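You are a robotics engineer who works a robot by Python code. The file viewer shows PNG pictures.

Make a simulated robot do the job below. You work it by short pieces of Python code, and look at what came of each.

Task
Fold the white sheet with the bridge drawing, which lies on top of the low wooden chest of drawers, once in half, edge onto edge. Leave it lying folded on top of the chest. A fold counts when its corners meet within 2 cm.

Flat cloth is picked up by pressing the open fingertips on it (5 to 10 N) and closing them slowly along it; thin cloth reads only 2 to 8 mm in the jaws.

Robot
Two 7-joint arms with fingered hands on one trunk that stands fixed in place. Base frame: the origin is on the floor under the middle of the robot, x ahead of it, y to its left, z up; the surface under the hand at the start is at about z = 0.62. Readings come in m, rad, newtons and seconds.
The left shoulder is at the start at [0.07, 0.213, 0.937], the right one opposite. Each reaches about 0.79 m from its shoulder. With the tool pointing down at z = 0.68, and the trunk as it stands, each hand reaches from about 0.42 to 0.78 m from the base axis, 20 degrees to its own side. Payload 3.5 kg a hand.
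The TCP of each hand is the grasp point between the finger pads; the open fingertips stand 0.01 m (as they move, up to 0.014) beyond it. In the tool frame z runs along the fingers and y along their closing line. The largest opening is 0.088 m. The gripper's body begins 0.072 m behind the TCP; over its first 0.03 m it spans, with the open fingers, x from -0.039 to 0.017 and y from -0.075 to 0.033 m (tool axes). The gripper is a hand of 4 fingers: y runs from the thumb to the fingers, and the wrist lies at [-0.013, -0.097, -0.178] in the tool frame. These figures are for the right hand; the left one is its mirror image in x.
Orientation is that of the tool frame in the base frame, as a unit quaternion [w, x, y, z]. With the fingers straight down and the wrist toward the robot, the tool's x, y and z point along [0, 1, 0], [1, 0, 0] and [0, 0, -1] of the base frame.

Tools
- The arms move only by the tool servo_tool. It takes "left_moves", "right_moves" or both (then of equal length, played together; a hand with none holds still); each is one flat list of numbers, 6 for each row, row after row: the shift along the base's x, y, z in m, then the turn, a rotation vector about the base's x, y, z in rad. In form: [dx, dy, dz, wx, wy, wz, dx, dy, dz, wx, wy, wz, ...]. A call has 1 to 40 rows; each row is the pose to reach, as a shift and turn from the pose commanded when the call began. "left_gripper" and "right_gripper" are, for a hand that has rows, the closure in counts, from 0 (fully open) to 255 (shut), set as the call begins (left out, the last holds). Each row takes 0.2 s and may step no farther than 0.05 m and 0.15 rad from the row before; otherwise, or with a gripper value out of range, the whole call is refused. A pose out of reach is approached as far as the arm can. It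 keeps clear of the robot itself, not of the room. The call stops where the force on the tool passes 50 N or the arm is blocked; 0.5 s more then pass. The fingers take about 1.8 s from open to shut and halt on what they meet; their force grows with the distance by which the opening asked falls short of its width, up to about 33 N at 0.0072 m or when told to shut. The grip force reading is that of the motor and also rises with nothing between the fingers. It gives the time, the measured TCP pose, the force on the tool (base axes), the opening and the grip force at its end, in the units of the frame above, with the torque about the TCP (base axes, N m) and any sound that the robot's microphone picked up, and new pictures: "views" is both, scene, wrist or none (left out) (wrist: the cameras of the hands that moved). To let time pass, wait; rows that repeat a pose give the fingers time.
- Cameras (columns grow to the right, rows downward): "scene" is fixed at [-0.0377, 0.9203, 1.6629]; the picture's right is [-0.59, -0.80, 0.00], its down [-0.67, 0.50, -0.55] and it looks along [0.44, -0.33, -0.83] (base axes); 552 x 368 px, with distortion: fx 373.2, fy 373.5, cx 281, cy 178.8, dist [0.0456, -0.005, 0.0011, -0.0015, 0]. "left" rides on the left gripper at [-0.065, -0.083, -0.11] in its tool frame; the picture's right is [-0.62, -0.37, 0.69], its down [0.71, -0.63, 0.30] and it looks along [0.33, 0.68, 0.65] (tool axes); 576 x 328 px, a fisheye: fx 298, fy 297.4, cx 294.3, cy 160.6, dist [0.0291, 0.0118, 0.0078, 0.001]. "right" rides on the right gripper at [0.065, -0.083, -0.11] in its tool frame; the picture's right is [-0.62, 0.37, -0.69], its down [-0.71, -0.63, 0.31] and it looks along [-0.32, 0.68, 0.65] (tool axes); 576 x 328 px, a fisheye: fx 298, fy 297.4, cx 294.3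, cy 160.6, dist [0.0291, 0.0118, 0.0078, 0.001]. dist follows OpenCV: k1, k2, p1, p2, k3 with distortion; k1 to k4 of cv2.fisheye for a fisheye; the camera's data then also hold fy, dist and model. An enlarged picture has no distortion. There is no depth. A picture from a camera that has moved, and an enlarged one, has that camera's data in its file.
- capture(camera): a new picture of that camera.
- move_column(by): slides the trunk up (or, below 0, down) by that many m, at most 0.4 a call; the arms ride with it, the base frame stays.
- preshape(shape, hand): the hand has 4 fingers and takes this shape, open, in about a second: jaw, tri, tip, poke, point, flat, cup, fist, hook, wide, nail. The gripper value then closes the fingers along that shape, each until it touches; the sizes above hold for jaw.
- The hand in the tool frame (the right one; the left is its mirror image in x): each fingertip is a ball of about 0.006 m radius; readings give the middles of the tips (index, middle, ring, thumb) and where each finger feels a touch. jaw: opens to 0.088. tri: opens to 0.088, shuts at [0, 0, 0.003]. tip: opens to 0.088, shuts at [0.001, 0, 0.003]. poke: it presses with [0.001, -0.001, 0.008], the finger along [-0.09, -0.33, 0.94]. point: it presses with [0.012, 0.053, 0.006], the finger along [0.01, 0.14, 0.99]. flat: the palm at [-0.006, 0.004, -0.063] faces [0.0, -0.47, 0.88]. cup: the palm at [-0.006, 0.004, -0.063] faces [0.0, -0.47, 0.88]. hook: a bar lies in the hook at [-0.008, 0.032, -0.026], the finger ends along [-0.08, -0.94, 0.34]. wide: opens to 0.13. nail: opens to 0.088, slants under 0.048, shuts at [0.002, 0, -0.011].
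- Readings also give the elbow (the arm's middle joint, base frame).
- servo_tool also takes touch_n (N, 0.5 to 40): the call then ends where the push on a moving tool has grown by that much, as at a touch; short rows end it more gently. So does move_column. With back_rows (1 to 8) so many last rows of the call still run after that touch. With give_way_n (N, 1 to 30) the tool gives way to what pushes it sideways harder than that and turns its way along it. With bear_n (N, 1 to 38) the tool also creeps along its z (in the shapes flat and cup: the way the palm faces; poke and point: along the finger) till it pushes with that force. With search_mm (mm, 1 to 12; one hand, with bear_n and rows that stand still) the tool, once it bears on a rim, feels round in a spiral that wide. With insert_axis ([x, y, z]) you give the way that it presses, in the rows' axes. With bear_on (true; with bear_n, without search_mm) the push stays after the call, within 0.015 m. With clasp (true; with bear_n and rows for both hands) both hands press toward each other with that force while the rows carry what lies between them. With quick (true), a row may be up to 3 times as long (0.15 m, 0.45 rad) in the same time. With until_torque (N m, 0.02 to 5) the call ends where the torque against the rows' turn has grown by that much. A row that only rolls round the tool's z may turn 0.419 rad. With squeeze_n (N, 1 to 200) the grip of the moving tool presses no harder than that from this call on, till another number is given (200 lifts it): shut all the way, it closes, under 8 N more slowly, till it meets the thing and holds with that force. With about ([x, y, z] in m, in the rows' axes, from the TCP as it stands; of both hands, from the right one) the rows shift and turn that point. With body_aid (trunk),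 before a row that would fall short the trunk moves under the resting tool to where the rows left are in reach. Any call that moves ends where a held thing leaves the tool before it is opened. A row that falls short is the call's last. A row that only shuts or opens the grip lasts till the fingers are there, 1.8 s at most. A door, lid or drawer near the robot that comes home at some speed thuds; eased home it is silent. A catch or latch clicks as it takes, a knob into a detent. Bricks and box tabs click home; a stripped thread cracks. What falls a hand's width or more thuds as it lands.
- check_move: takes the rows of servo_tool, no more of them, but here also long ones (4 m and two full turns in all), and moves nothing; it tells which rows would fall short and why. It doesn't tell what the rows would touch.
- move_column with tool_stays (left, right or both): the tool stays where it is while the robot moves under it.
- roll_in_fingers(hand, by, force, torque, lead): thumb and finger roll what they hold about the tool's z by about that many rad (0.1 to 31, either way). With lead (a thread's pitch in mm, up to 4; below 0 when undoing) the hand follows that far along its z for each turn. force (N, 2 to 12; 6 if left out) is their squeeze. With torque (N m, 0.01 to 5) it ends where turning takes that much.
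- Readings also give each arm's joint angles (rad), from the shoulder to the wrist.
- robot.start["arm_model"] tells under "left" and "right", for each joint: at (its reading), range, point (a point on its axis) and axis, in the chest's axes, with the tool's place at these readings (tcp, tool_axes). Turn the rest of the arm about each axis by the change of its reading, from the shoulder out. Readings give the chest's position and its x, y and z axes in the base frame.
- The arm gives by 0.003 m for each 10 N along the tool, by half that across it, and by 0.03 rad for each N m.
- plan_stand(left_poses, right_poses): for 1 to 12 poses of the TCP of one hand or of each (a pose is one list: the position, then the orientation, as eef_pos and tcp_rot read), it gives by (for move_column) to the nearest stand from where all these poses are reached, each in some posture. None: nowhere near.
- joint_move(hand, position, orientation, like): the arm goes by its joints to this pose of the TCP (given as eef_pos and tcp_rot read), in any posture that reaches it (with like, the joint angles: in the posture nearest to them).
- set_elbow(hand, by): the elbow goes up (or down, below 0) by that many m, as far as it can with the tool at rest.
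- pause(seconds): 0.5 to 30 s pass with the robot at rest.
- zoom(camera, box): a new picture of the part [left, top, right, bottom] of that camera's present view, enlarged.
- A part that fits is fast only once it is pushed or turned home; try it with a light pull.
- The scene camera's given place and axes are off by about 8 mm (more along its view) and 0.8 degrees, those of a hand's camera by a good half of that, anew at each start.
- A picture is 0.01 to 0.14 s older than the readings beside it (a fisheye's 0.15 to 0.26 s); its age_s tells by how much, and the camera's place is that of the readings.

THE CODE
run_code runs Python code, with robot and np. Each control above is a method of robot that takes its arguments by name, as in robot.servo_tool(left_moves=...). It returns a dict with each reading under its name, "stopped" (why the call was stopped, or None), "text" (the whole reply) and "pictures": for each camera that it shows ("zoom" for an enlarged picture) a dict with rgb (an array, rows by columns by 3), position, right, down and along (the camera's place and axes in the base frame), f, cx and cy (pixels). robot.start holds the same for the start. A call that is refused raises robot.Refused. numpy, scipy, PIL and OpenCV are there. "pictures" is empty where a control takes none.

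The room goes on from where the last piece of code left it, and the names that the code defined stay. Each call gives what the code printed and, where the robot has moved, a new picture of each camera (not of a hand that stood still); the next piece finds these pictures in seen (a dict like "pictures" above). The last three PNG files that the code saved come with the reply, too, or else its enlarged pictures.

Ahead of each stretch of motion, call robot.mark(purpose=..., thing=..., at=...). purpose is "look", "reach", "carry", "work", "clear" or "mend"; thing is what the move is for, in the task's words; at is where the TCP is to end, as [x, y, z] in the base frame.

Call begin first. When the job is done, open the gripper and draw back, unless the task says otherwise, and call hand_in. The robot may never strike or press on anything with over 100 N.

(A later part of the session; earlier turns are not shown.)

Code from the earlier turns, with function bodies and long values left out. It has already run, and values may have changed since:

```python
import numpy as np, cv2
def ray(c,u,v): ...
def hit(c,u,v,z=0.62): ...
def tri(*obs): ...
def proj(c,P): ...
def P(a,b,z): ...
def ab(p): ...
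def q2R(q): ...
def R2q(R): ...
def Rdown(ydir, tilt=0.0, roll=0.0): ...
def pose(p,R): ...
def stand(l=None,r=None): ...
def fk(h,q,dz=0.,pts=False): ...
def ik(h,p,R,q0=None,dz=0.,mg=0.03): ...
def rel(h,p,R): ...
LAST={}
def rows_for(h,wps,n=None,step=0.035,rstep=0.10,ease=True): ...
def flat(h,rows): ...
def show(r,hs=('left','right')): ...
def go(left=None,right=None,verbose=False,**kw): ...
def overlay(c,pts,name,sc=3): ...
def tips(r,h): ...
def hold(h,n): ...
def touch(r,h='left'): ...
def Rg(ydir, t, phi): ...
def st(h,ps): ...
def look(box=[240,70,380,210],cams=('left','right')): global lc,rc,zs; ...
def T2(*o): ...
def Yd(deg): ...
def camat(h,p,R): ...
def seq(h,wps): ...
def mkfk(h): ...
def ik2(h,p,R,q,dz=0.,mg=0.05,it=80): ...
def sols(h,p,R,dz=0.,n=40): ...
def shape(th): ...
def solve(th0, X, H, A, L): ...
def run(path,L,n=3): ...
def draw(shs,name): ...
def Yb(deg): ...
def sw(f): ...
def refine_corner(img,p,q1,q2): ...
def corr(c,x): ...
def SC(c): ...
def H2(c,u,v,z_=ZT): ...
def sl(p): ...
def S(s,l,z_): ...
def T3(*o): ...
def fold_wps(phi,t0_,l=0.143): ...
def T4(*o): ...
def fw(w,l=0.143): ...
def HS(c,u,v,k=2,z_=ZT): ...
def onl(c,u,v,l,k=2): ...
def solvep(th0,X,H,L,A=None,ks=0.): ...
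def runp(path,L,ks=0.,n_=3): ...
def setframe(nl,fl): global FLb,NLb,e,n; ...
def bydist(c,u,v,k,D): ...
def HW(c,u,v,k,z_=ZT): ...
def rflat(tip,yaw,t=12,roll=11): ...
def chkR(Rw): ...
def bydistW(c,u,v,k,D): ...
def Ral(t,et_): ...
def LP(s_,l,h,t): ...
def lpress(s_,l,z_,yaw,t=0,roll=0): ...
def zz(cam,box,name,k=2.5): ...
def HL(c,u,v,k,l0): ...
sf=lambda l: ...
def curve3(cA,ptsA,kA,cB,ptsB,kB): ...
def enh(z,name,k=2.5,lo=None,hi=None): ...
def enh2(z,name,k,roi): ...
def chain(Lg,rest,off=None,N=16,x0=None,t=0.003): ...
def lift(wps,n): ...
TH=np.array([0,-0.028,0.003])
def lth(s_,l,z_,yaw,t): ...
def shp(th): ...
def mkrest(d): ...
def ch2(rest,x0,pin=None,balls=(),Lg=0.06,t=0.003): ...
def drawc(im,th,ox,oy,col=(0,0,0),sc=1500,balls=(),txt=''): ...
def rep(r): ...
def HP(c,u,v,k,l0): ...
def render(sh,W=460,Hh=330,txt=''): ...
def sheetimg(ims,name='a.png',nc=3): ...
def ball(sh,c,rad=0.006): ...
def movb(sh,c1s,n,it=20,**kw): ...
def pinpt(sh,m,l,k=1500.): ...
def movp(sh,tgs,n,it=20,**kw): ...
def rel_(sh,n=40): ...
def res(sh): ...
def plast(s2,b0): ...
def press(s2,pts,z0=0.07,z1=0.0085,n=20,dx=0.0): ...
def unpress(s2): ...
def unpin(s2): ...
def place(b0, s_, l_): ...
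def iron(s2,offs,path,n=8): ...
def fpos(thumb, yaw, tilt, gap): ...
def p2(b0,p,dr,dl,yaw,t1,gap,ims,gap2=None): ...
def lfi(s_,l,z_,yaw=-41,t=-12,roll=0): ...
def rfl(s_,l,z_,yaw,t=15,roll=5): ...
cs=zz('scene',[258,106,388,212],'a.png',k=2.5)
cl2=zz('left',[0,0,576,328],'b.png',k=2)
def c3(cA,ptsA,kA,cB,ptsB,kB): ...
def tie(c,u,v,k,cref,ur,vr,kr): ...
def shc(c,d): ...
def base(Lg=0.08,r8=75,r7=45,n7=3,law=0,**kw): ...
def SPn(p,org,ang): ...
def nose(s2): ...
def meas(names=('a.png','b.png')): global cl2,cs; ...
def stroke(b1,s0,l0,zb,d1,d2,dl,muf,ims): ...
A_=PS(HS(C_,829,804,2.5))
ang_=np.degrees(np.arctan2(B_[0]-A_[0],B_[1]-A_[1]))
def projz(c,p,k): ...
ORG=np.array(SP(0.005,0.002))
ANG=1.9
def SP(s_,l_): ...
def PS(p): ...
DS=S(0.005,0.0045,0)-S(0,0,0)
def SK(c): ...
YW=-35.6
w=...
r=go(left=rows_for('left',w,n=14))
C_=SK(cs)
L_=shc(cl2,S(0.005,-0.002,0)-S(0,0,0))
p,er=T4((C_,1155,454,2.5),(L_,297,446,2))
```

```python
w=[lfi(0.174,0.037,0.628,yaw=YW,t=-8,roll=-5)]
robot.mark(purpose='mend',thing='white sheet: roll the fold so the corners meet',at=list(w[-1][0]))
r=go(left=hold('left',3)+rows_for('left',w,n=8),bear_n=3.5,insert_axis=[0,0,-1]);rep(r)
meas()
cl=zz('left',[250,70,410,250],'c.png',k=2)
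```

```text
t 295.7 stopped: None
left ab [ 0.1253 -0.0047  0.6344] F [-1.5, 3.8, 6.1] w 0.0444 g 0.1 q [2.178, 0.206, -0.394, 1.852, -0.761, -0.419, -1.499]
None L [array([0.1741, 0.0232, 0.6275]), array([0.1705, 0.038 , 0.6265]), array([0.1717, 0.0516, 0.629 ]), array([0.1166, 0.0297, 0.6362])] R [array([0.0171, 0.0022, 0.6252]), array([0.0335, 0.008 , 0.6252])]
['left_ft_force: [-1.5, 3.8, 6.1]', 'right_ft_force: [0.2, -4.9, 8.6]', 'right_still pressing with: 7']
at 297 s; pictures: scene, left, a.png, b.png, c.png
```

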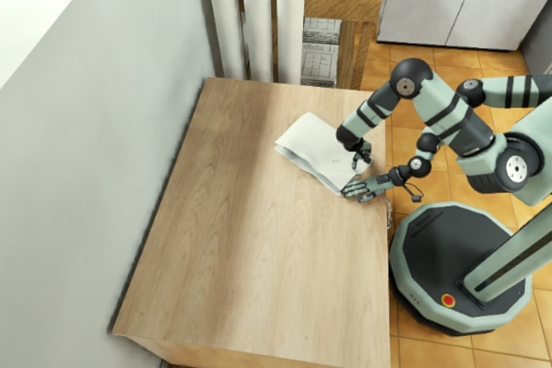

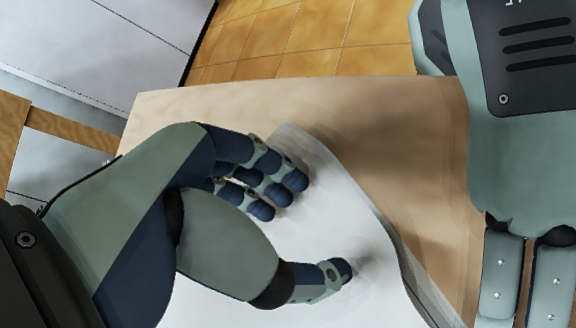

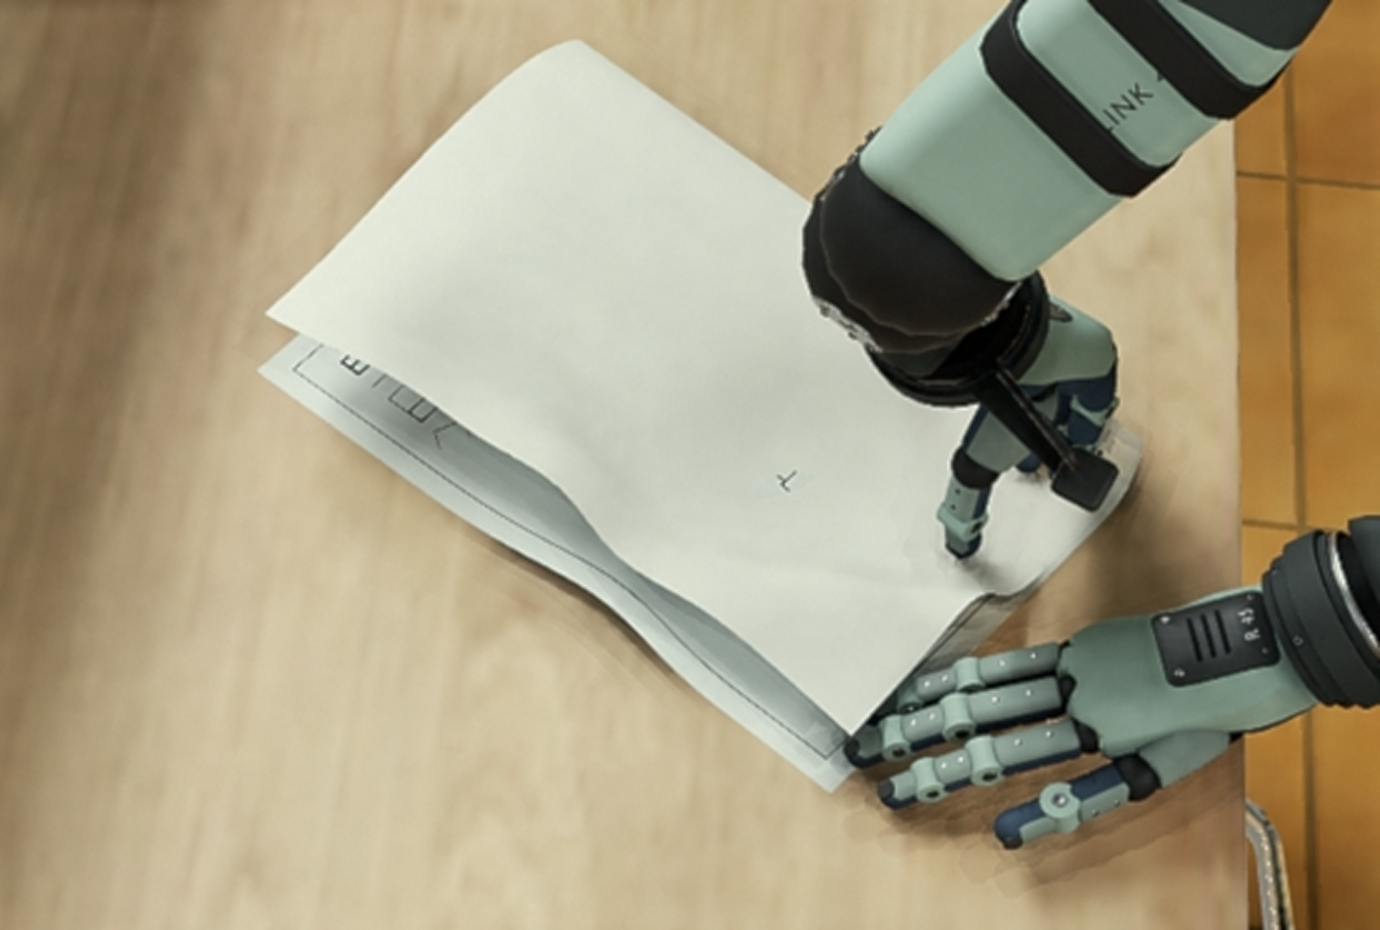

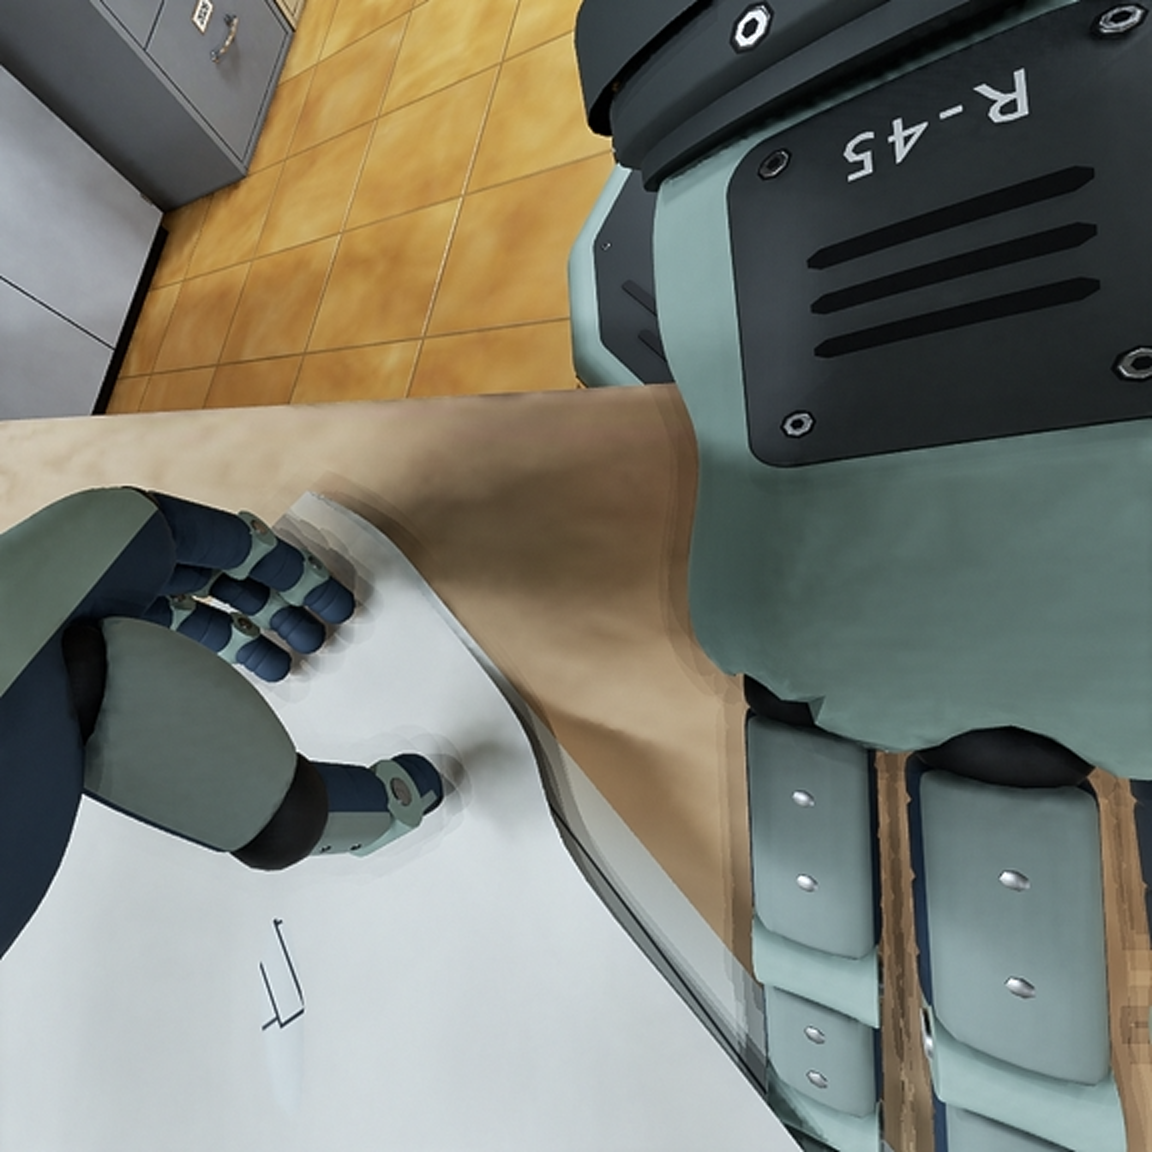

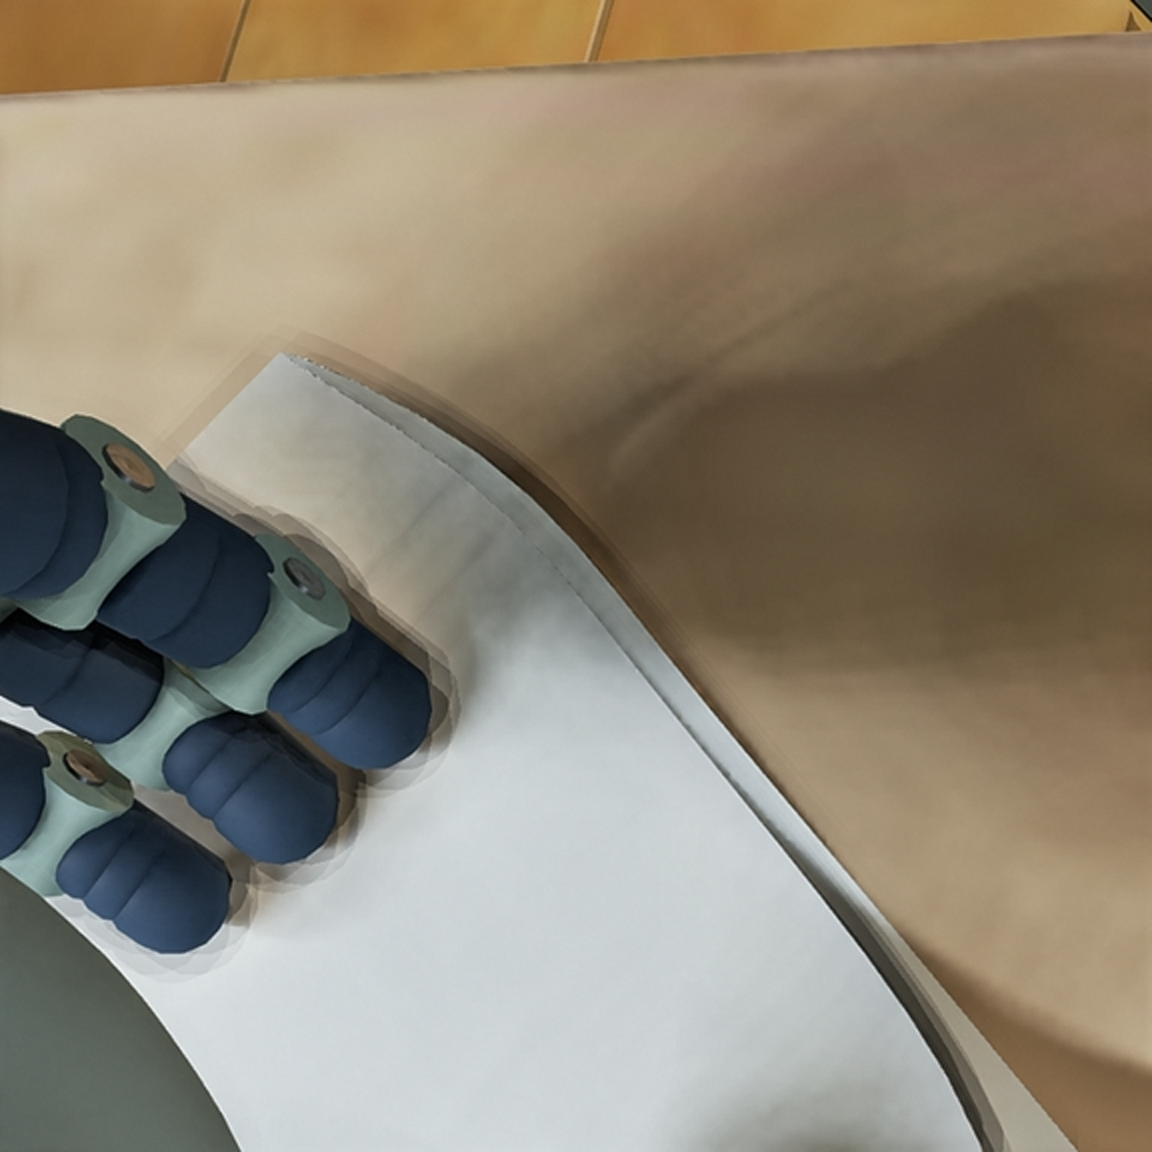

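```python
print(TH)
def thp(cnt): # thumb and middle tip in the tool frame for a closure count
    g=0.05-(0.05-0.028)*cnt/130.;return np.array([-0.0004,-g,0.0015]),np.array([0.0088,g,0.0032])
def lt2(s_,l,z_,yaw,t,cnt,roll=0):
    R=Rdown(Yd(yaw),t,roll);return (S(*SP(s_,l),z_)-R.apply(thp(cnt)[0]),R)
YE=YW-27
w=[lfi(0.168,0.039,0.640,yaw=YW,t=-8,roll=-5),lfi(0.15,0.045,0.680,yaw=YW-4,t=-4,roll=-4),lt2(0.03,0.06,0.69,YW-16,8,45,-2),lt2(-0.04,0.08,0.66,YE,18,45)]
print(robot.check_move(left_moves=seq('left',w+[lt2(-0.025,0.078,0.627,YE,18,45),lt2(0.056,0.078,0.627,YE,18,45),lt2(0.056,0.078,0.627,YE,0,45,-5),lt2(0.14,0.072,0.635,YE,-6,45,-5)]))['text'][:500])
robot.mark(purpose='mend',thing='white sheet: thumb to the open edge of the flap',at=list(w[-1][0]))
r=lift(w[:2],6);rep(r)
r=go(left=rows_for('left',w[2:],n=10),left_gripper=45);rep(r)
meas()
cl=zz('left',[0,0,576,328],'c.png',k=2)
```

```text
[ 0.    -0.028  0.003]
every row is in reach
left fingertips at the last pose, as now bent (base frame): [[0.429, 0.202, 0.625], [0.442, 0.197, 0.624], [0.455, 0.193, 0.626], [0.45, 0.254, 0.631]]
t 298.5 stopped: None
left ab [0.1133 0.0168 0.6832] F [0.5, -0.8, -0.4] w 0.0436 g 0.1 q [2.297, 0.281, -0.464, 1.817, -0.846, -0.597, -1.538]
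None L [array([0.1478, 0.0328, 0.6792]), array([0.1495, 0.0461, 0.6786]), array([0.1513, 0.0603, 0.6802]), array([0.0925, 0.0418, 0.6838])] R [array([ 0.0131, -0.0004,  0.6262]), array([0.0312, 0.0085, 0.625 ])]
['left_ft_force: [0.5, -0.8, -0.4]', 'right_ft_force: [0.0, -0.1, 7.1]', 'right_still pressing with: 7']
t 301.6 stopped: None
left ab [0.0256 0.105  0.6729] F [-0.2, 0.4, -0.2] w 0.0705 g 0.0 q [1.766, 1.004, 0.365, 0.955, -0.867, -1.646, -1.676]
None L [array([0.0329, 0.0379, 0.6825]), array([0.0395, 0.0498, 0.6837]), array([0.046 , 0.0629, 0.6862]), array([-0.0376,  0.0795,  0.6575])] R [array([0.0146, 0.0002, 0.625 ]), array([0.0324, 0.0076, 0.6248])]
['left_ft_force: [-0.2, 0.4, -0.2]', 'right_ft_force: [0.3, -0.3, 8.1]', 'right_still pressing with: 7']
at 302 s; pictures: scene, left, a.png, b.png, c.png
```

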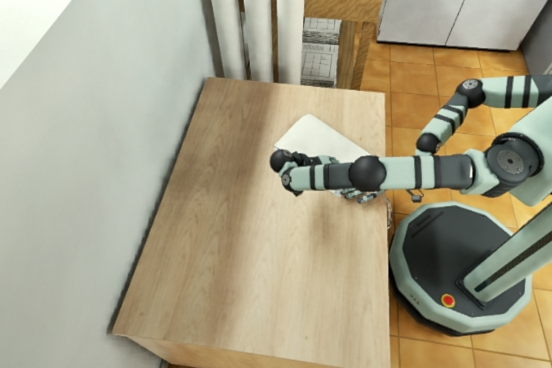

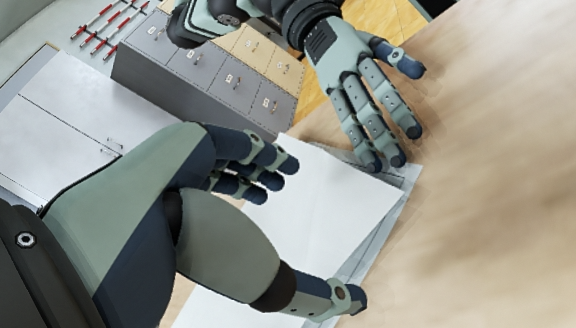

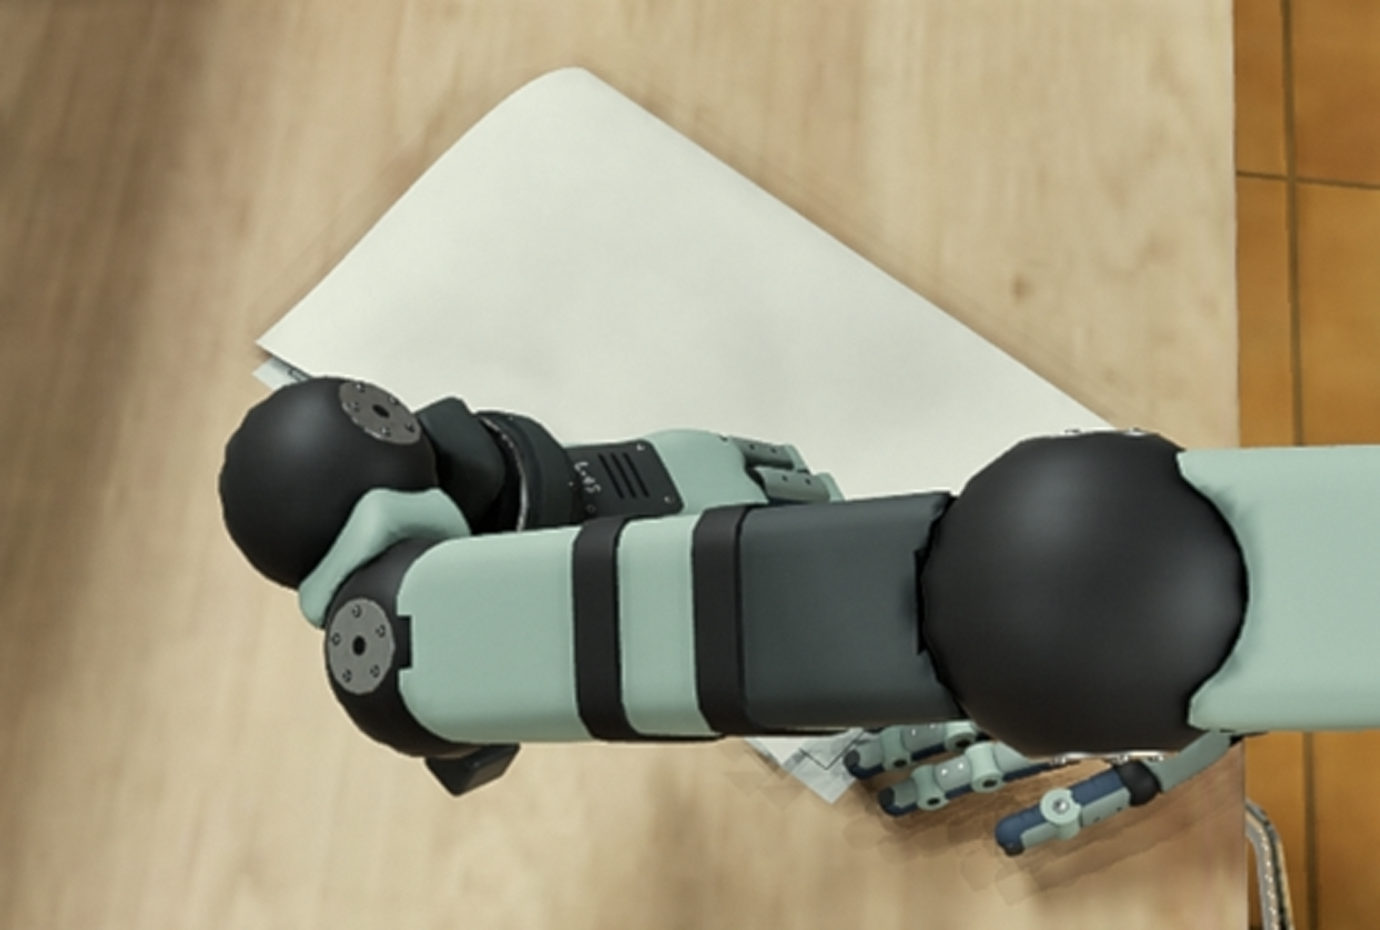

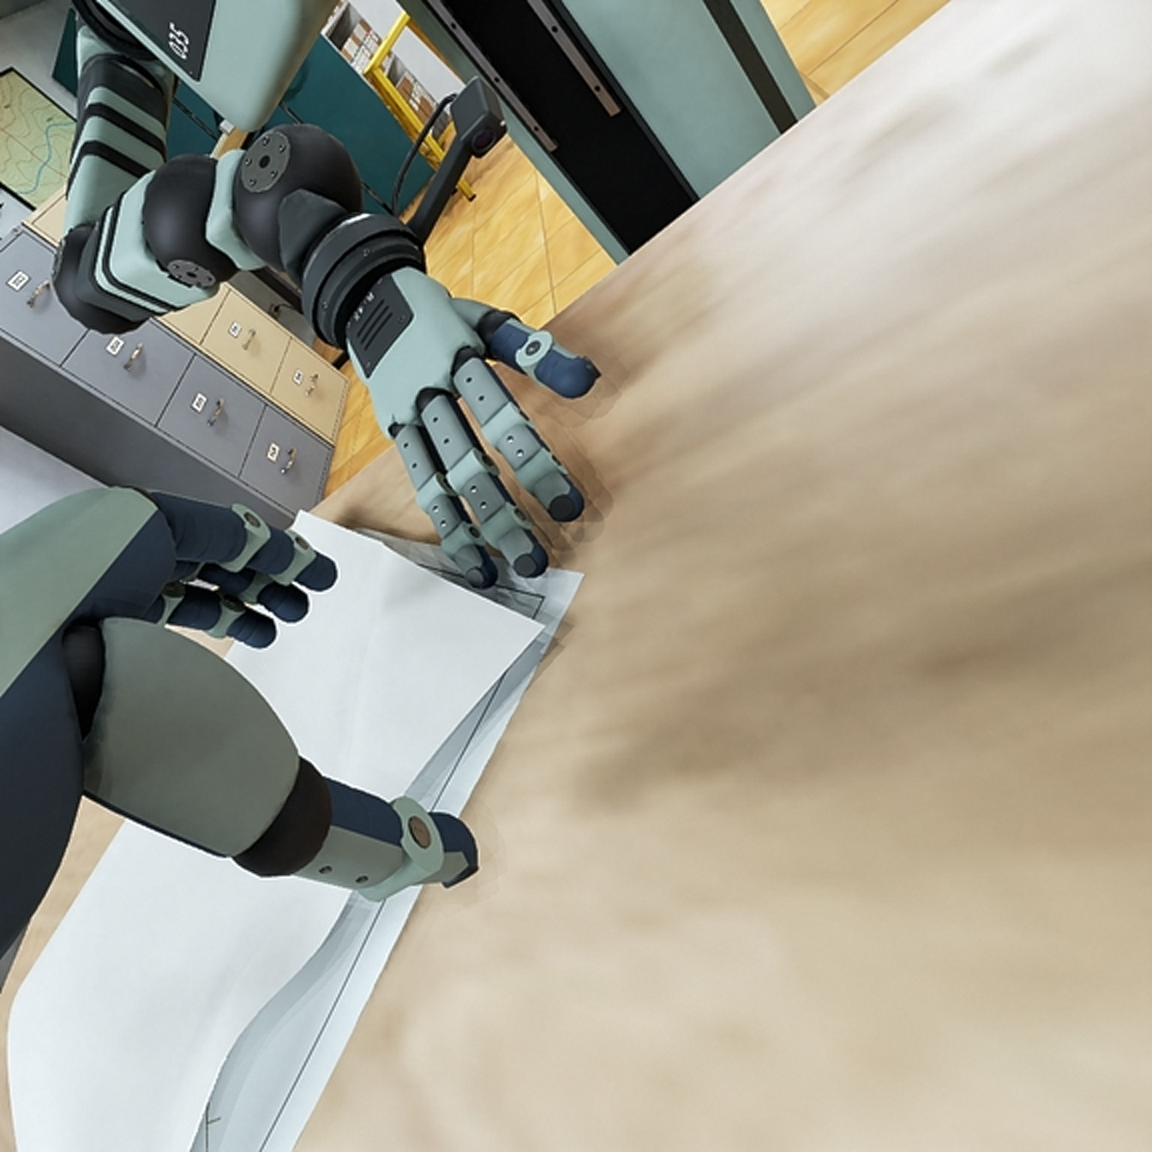

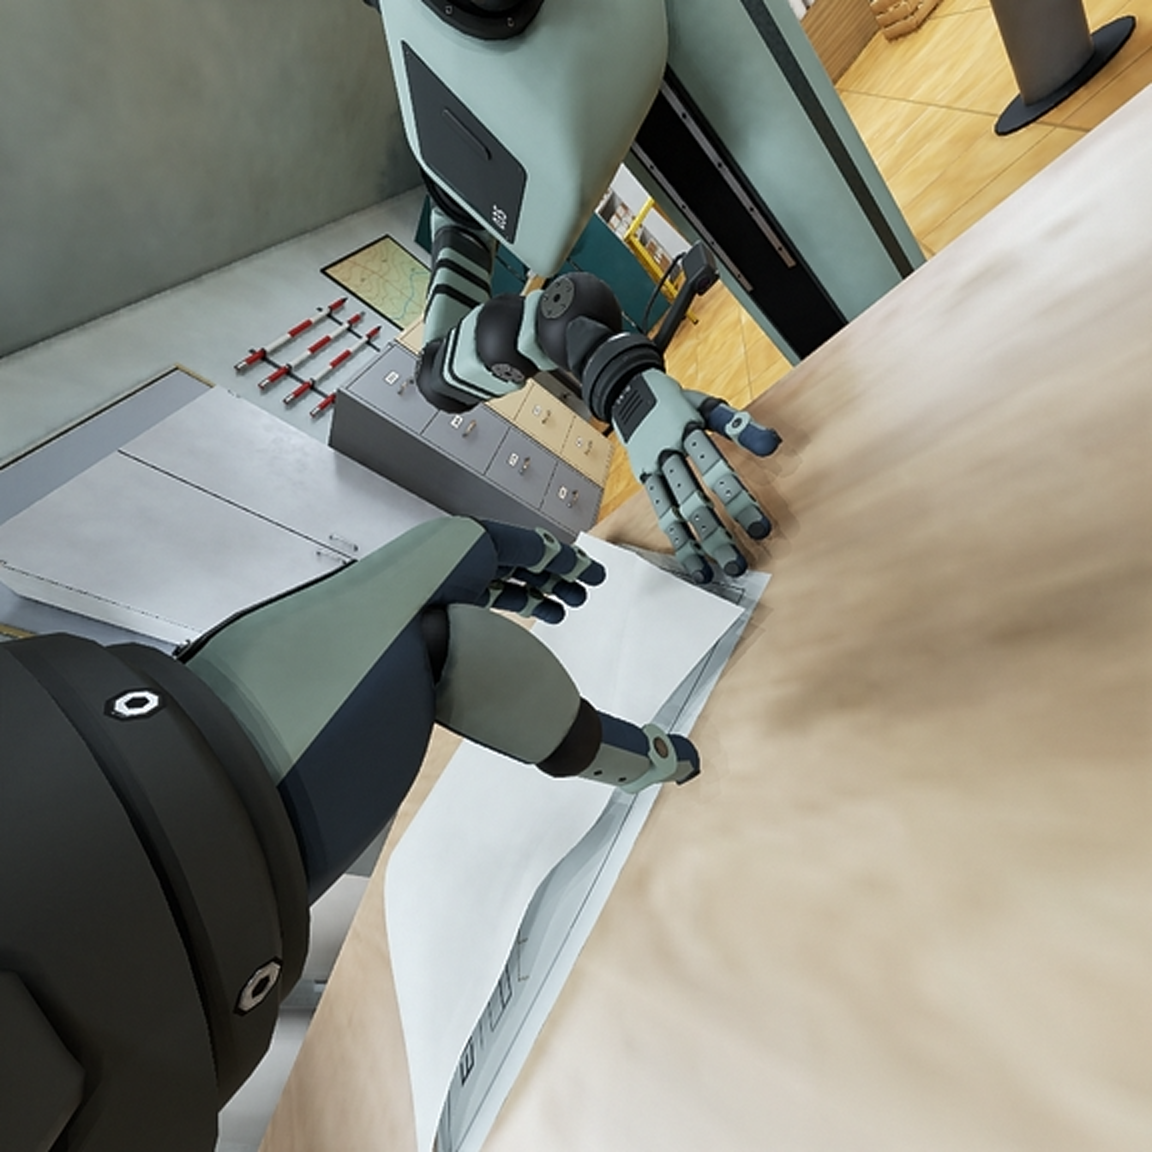

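```python
cs2=zz('scene',[322,180,346,204],'a.png',k=2.5)
cl=zz('left',[360,140,450,230],'b.png',k=2)
cs3=zz('scene',[272,132,302,162],'c.png',k=2.5)
print(PS(sl(cl['position'])))
```

```text
[-0.1314  0.0543  0.7536]
at 302 s; pictures: a.png, b.png, c.png
```

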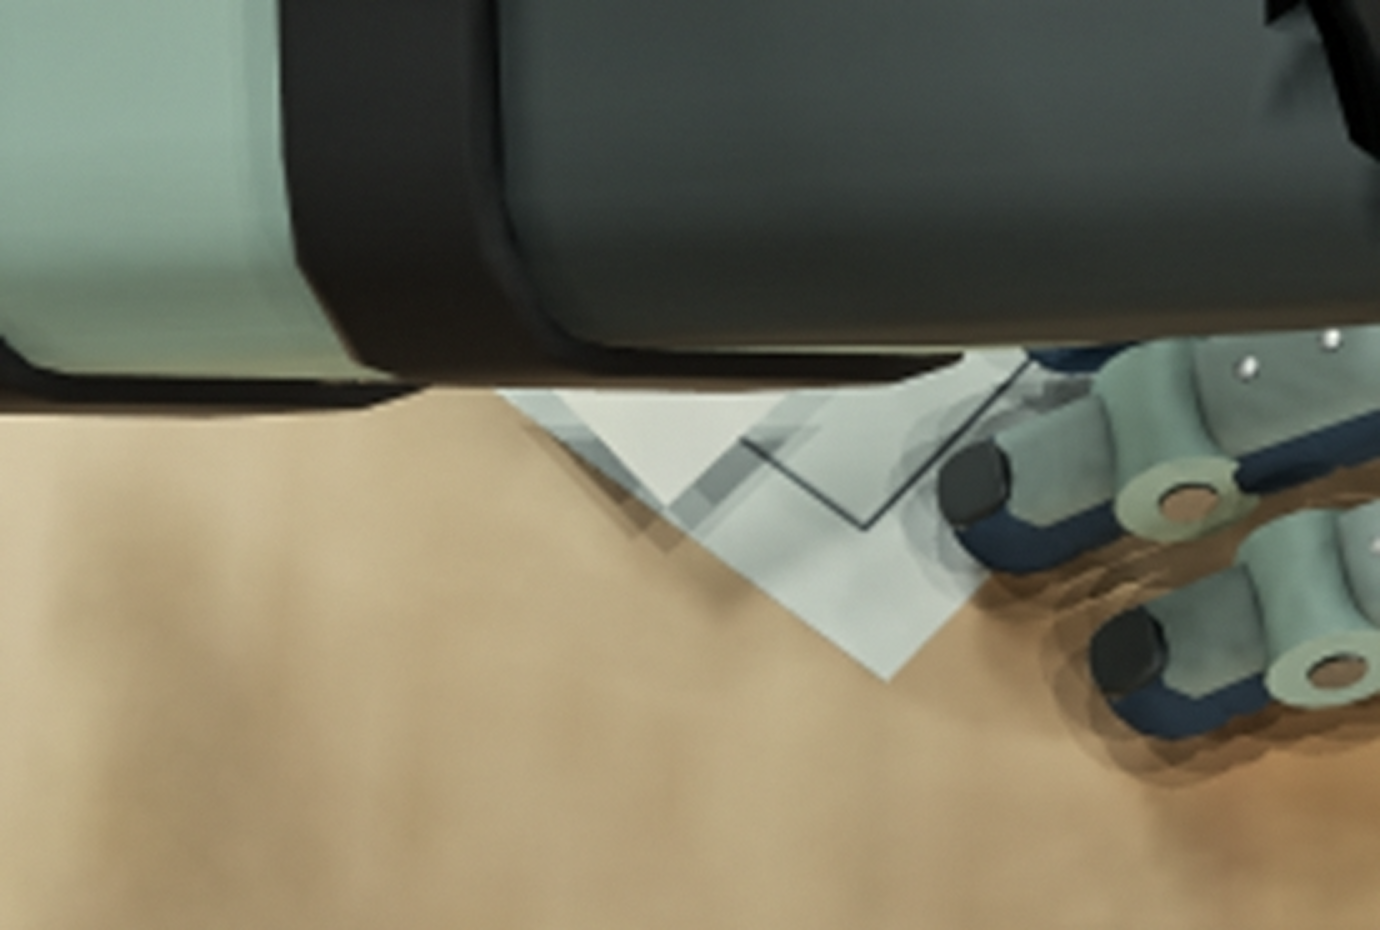

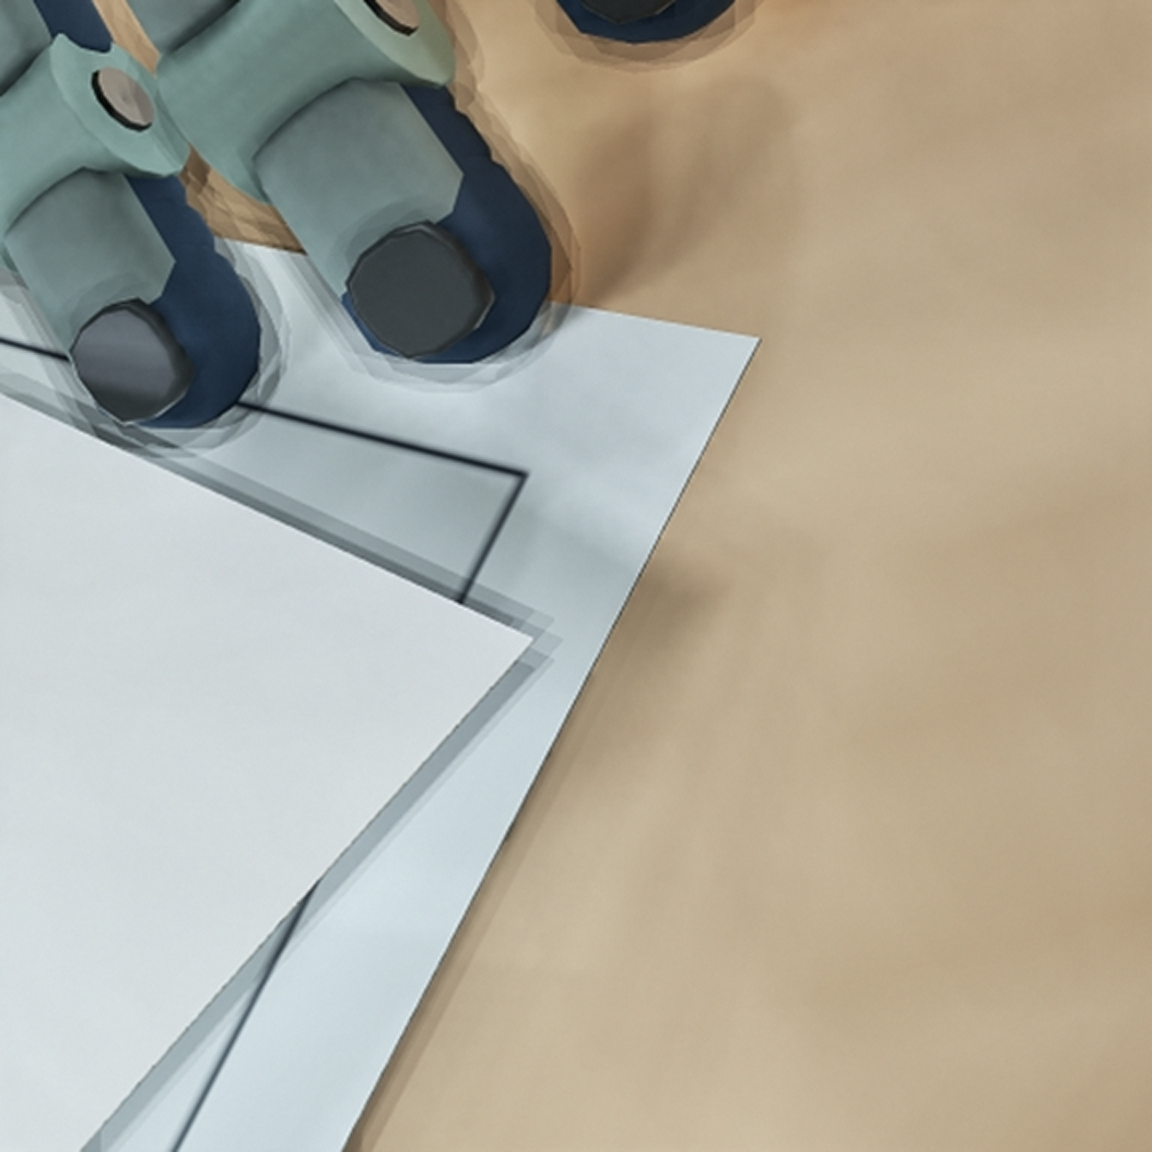

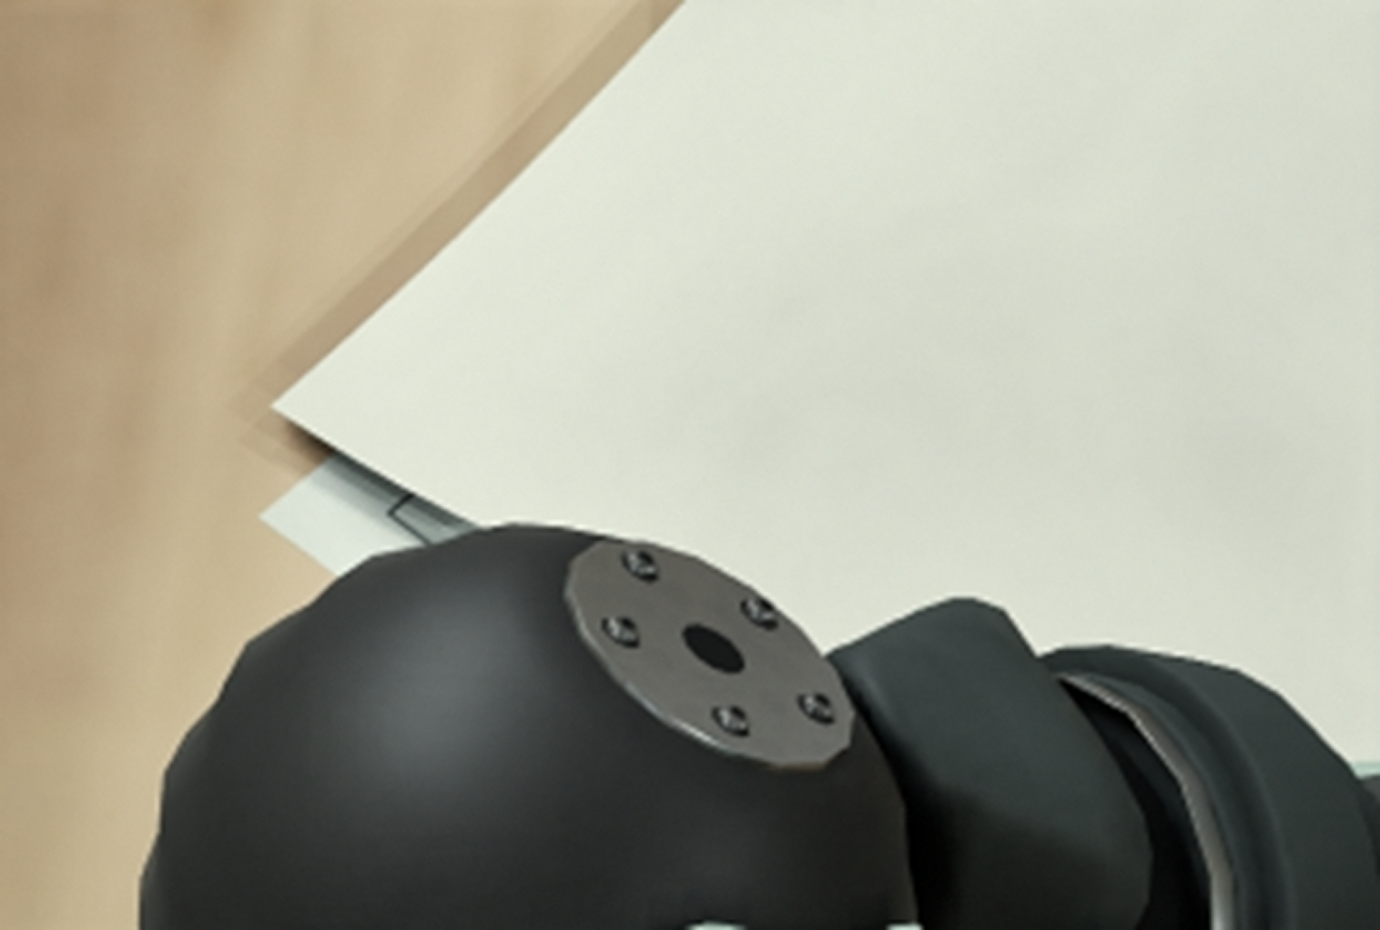

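```python
def gap(cA,lA,fA,kA,cB,lB,fB,kB):
    d=tie(cB,*lB,kB,cA,*lA,kA);B=shc(cB,d)
    lo=PS(HS(cA,*lA,kA));p,er=T4((cA,*fA,kA),(B,*fB,kB));f=PS(p);o=f-lo
    print('lower',lo,'flap',f,'offset',np.round(o,4),'3D',np.round(np.linalg.norm(o),4),'xy',np.round(np.linalg.norm(o[:2]),4),er,'tie',np.round(d,4));return o
gap(SK(cs2),(888,682),(666,510),2.5,cl,(761,338),(534,638),2)
lo=PS(HS(SK(cs3),259,517,2.5))
for z in (0.618,0.623,0.628,0.633): o=PS(HS(SK(cs3),271,405,2.5,z))-lo;print(z,np.round(o,4),np.round(np.linalg.norm(o),4))
print(lo)
```

```text
lower [ 0.0002 -0.0011  0.618 ] flap [-0.004   0.0205  0.6268] offset [-0.0042  0.0216  0.0088] 3D 0.0237 xy 0.022 [0.0003, 0.0003] tie [-0.0018 -0.0061 -0.    ]
0.618 [0.0127 0.0103 0.    ] 0.0164
0.623 [0.0099 0.0075 0.005 ] 0.0134
0.628 [0.007  0.0046 0.01  ] 0.013
0.633 [0.0042 0.0017 0.015 ] 0.0157
[0.0002 0.2954 0.618 ]
at 302 s; pictures: none, as the robot has not moved
```

```python
cl=zz('left',[255,110,375,190],'b.png',k=2)
cr=zz('right',[330,150,576,328],'c.png',k=2)
cs3=zz('scene',[272,105,330,150],'a.png',k=2.5)
dL=tie(cl2,583,574,2,SK(cs),833,803,2.5);L_=shc(cl2,dL);print(dL)
for l0 in (0.0,0.003,0.006): print(HP(L_,299,510,2,l0))
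```

```text
[-0.0016 -0.0059 -0.    ]
[0.1894 0.     0.6443]
[0.1711 0.003  0.6506]
[0.1528 0.006  0.657 ]
at 302 s; pictures: b.png, c.png, a.png
```

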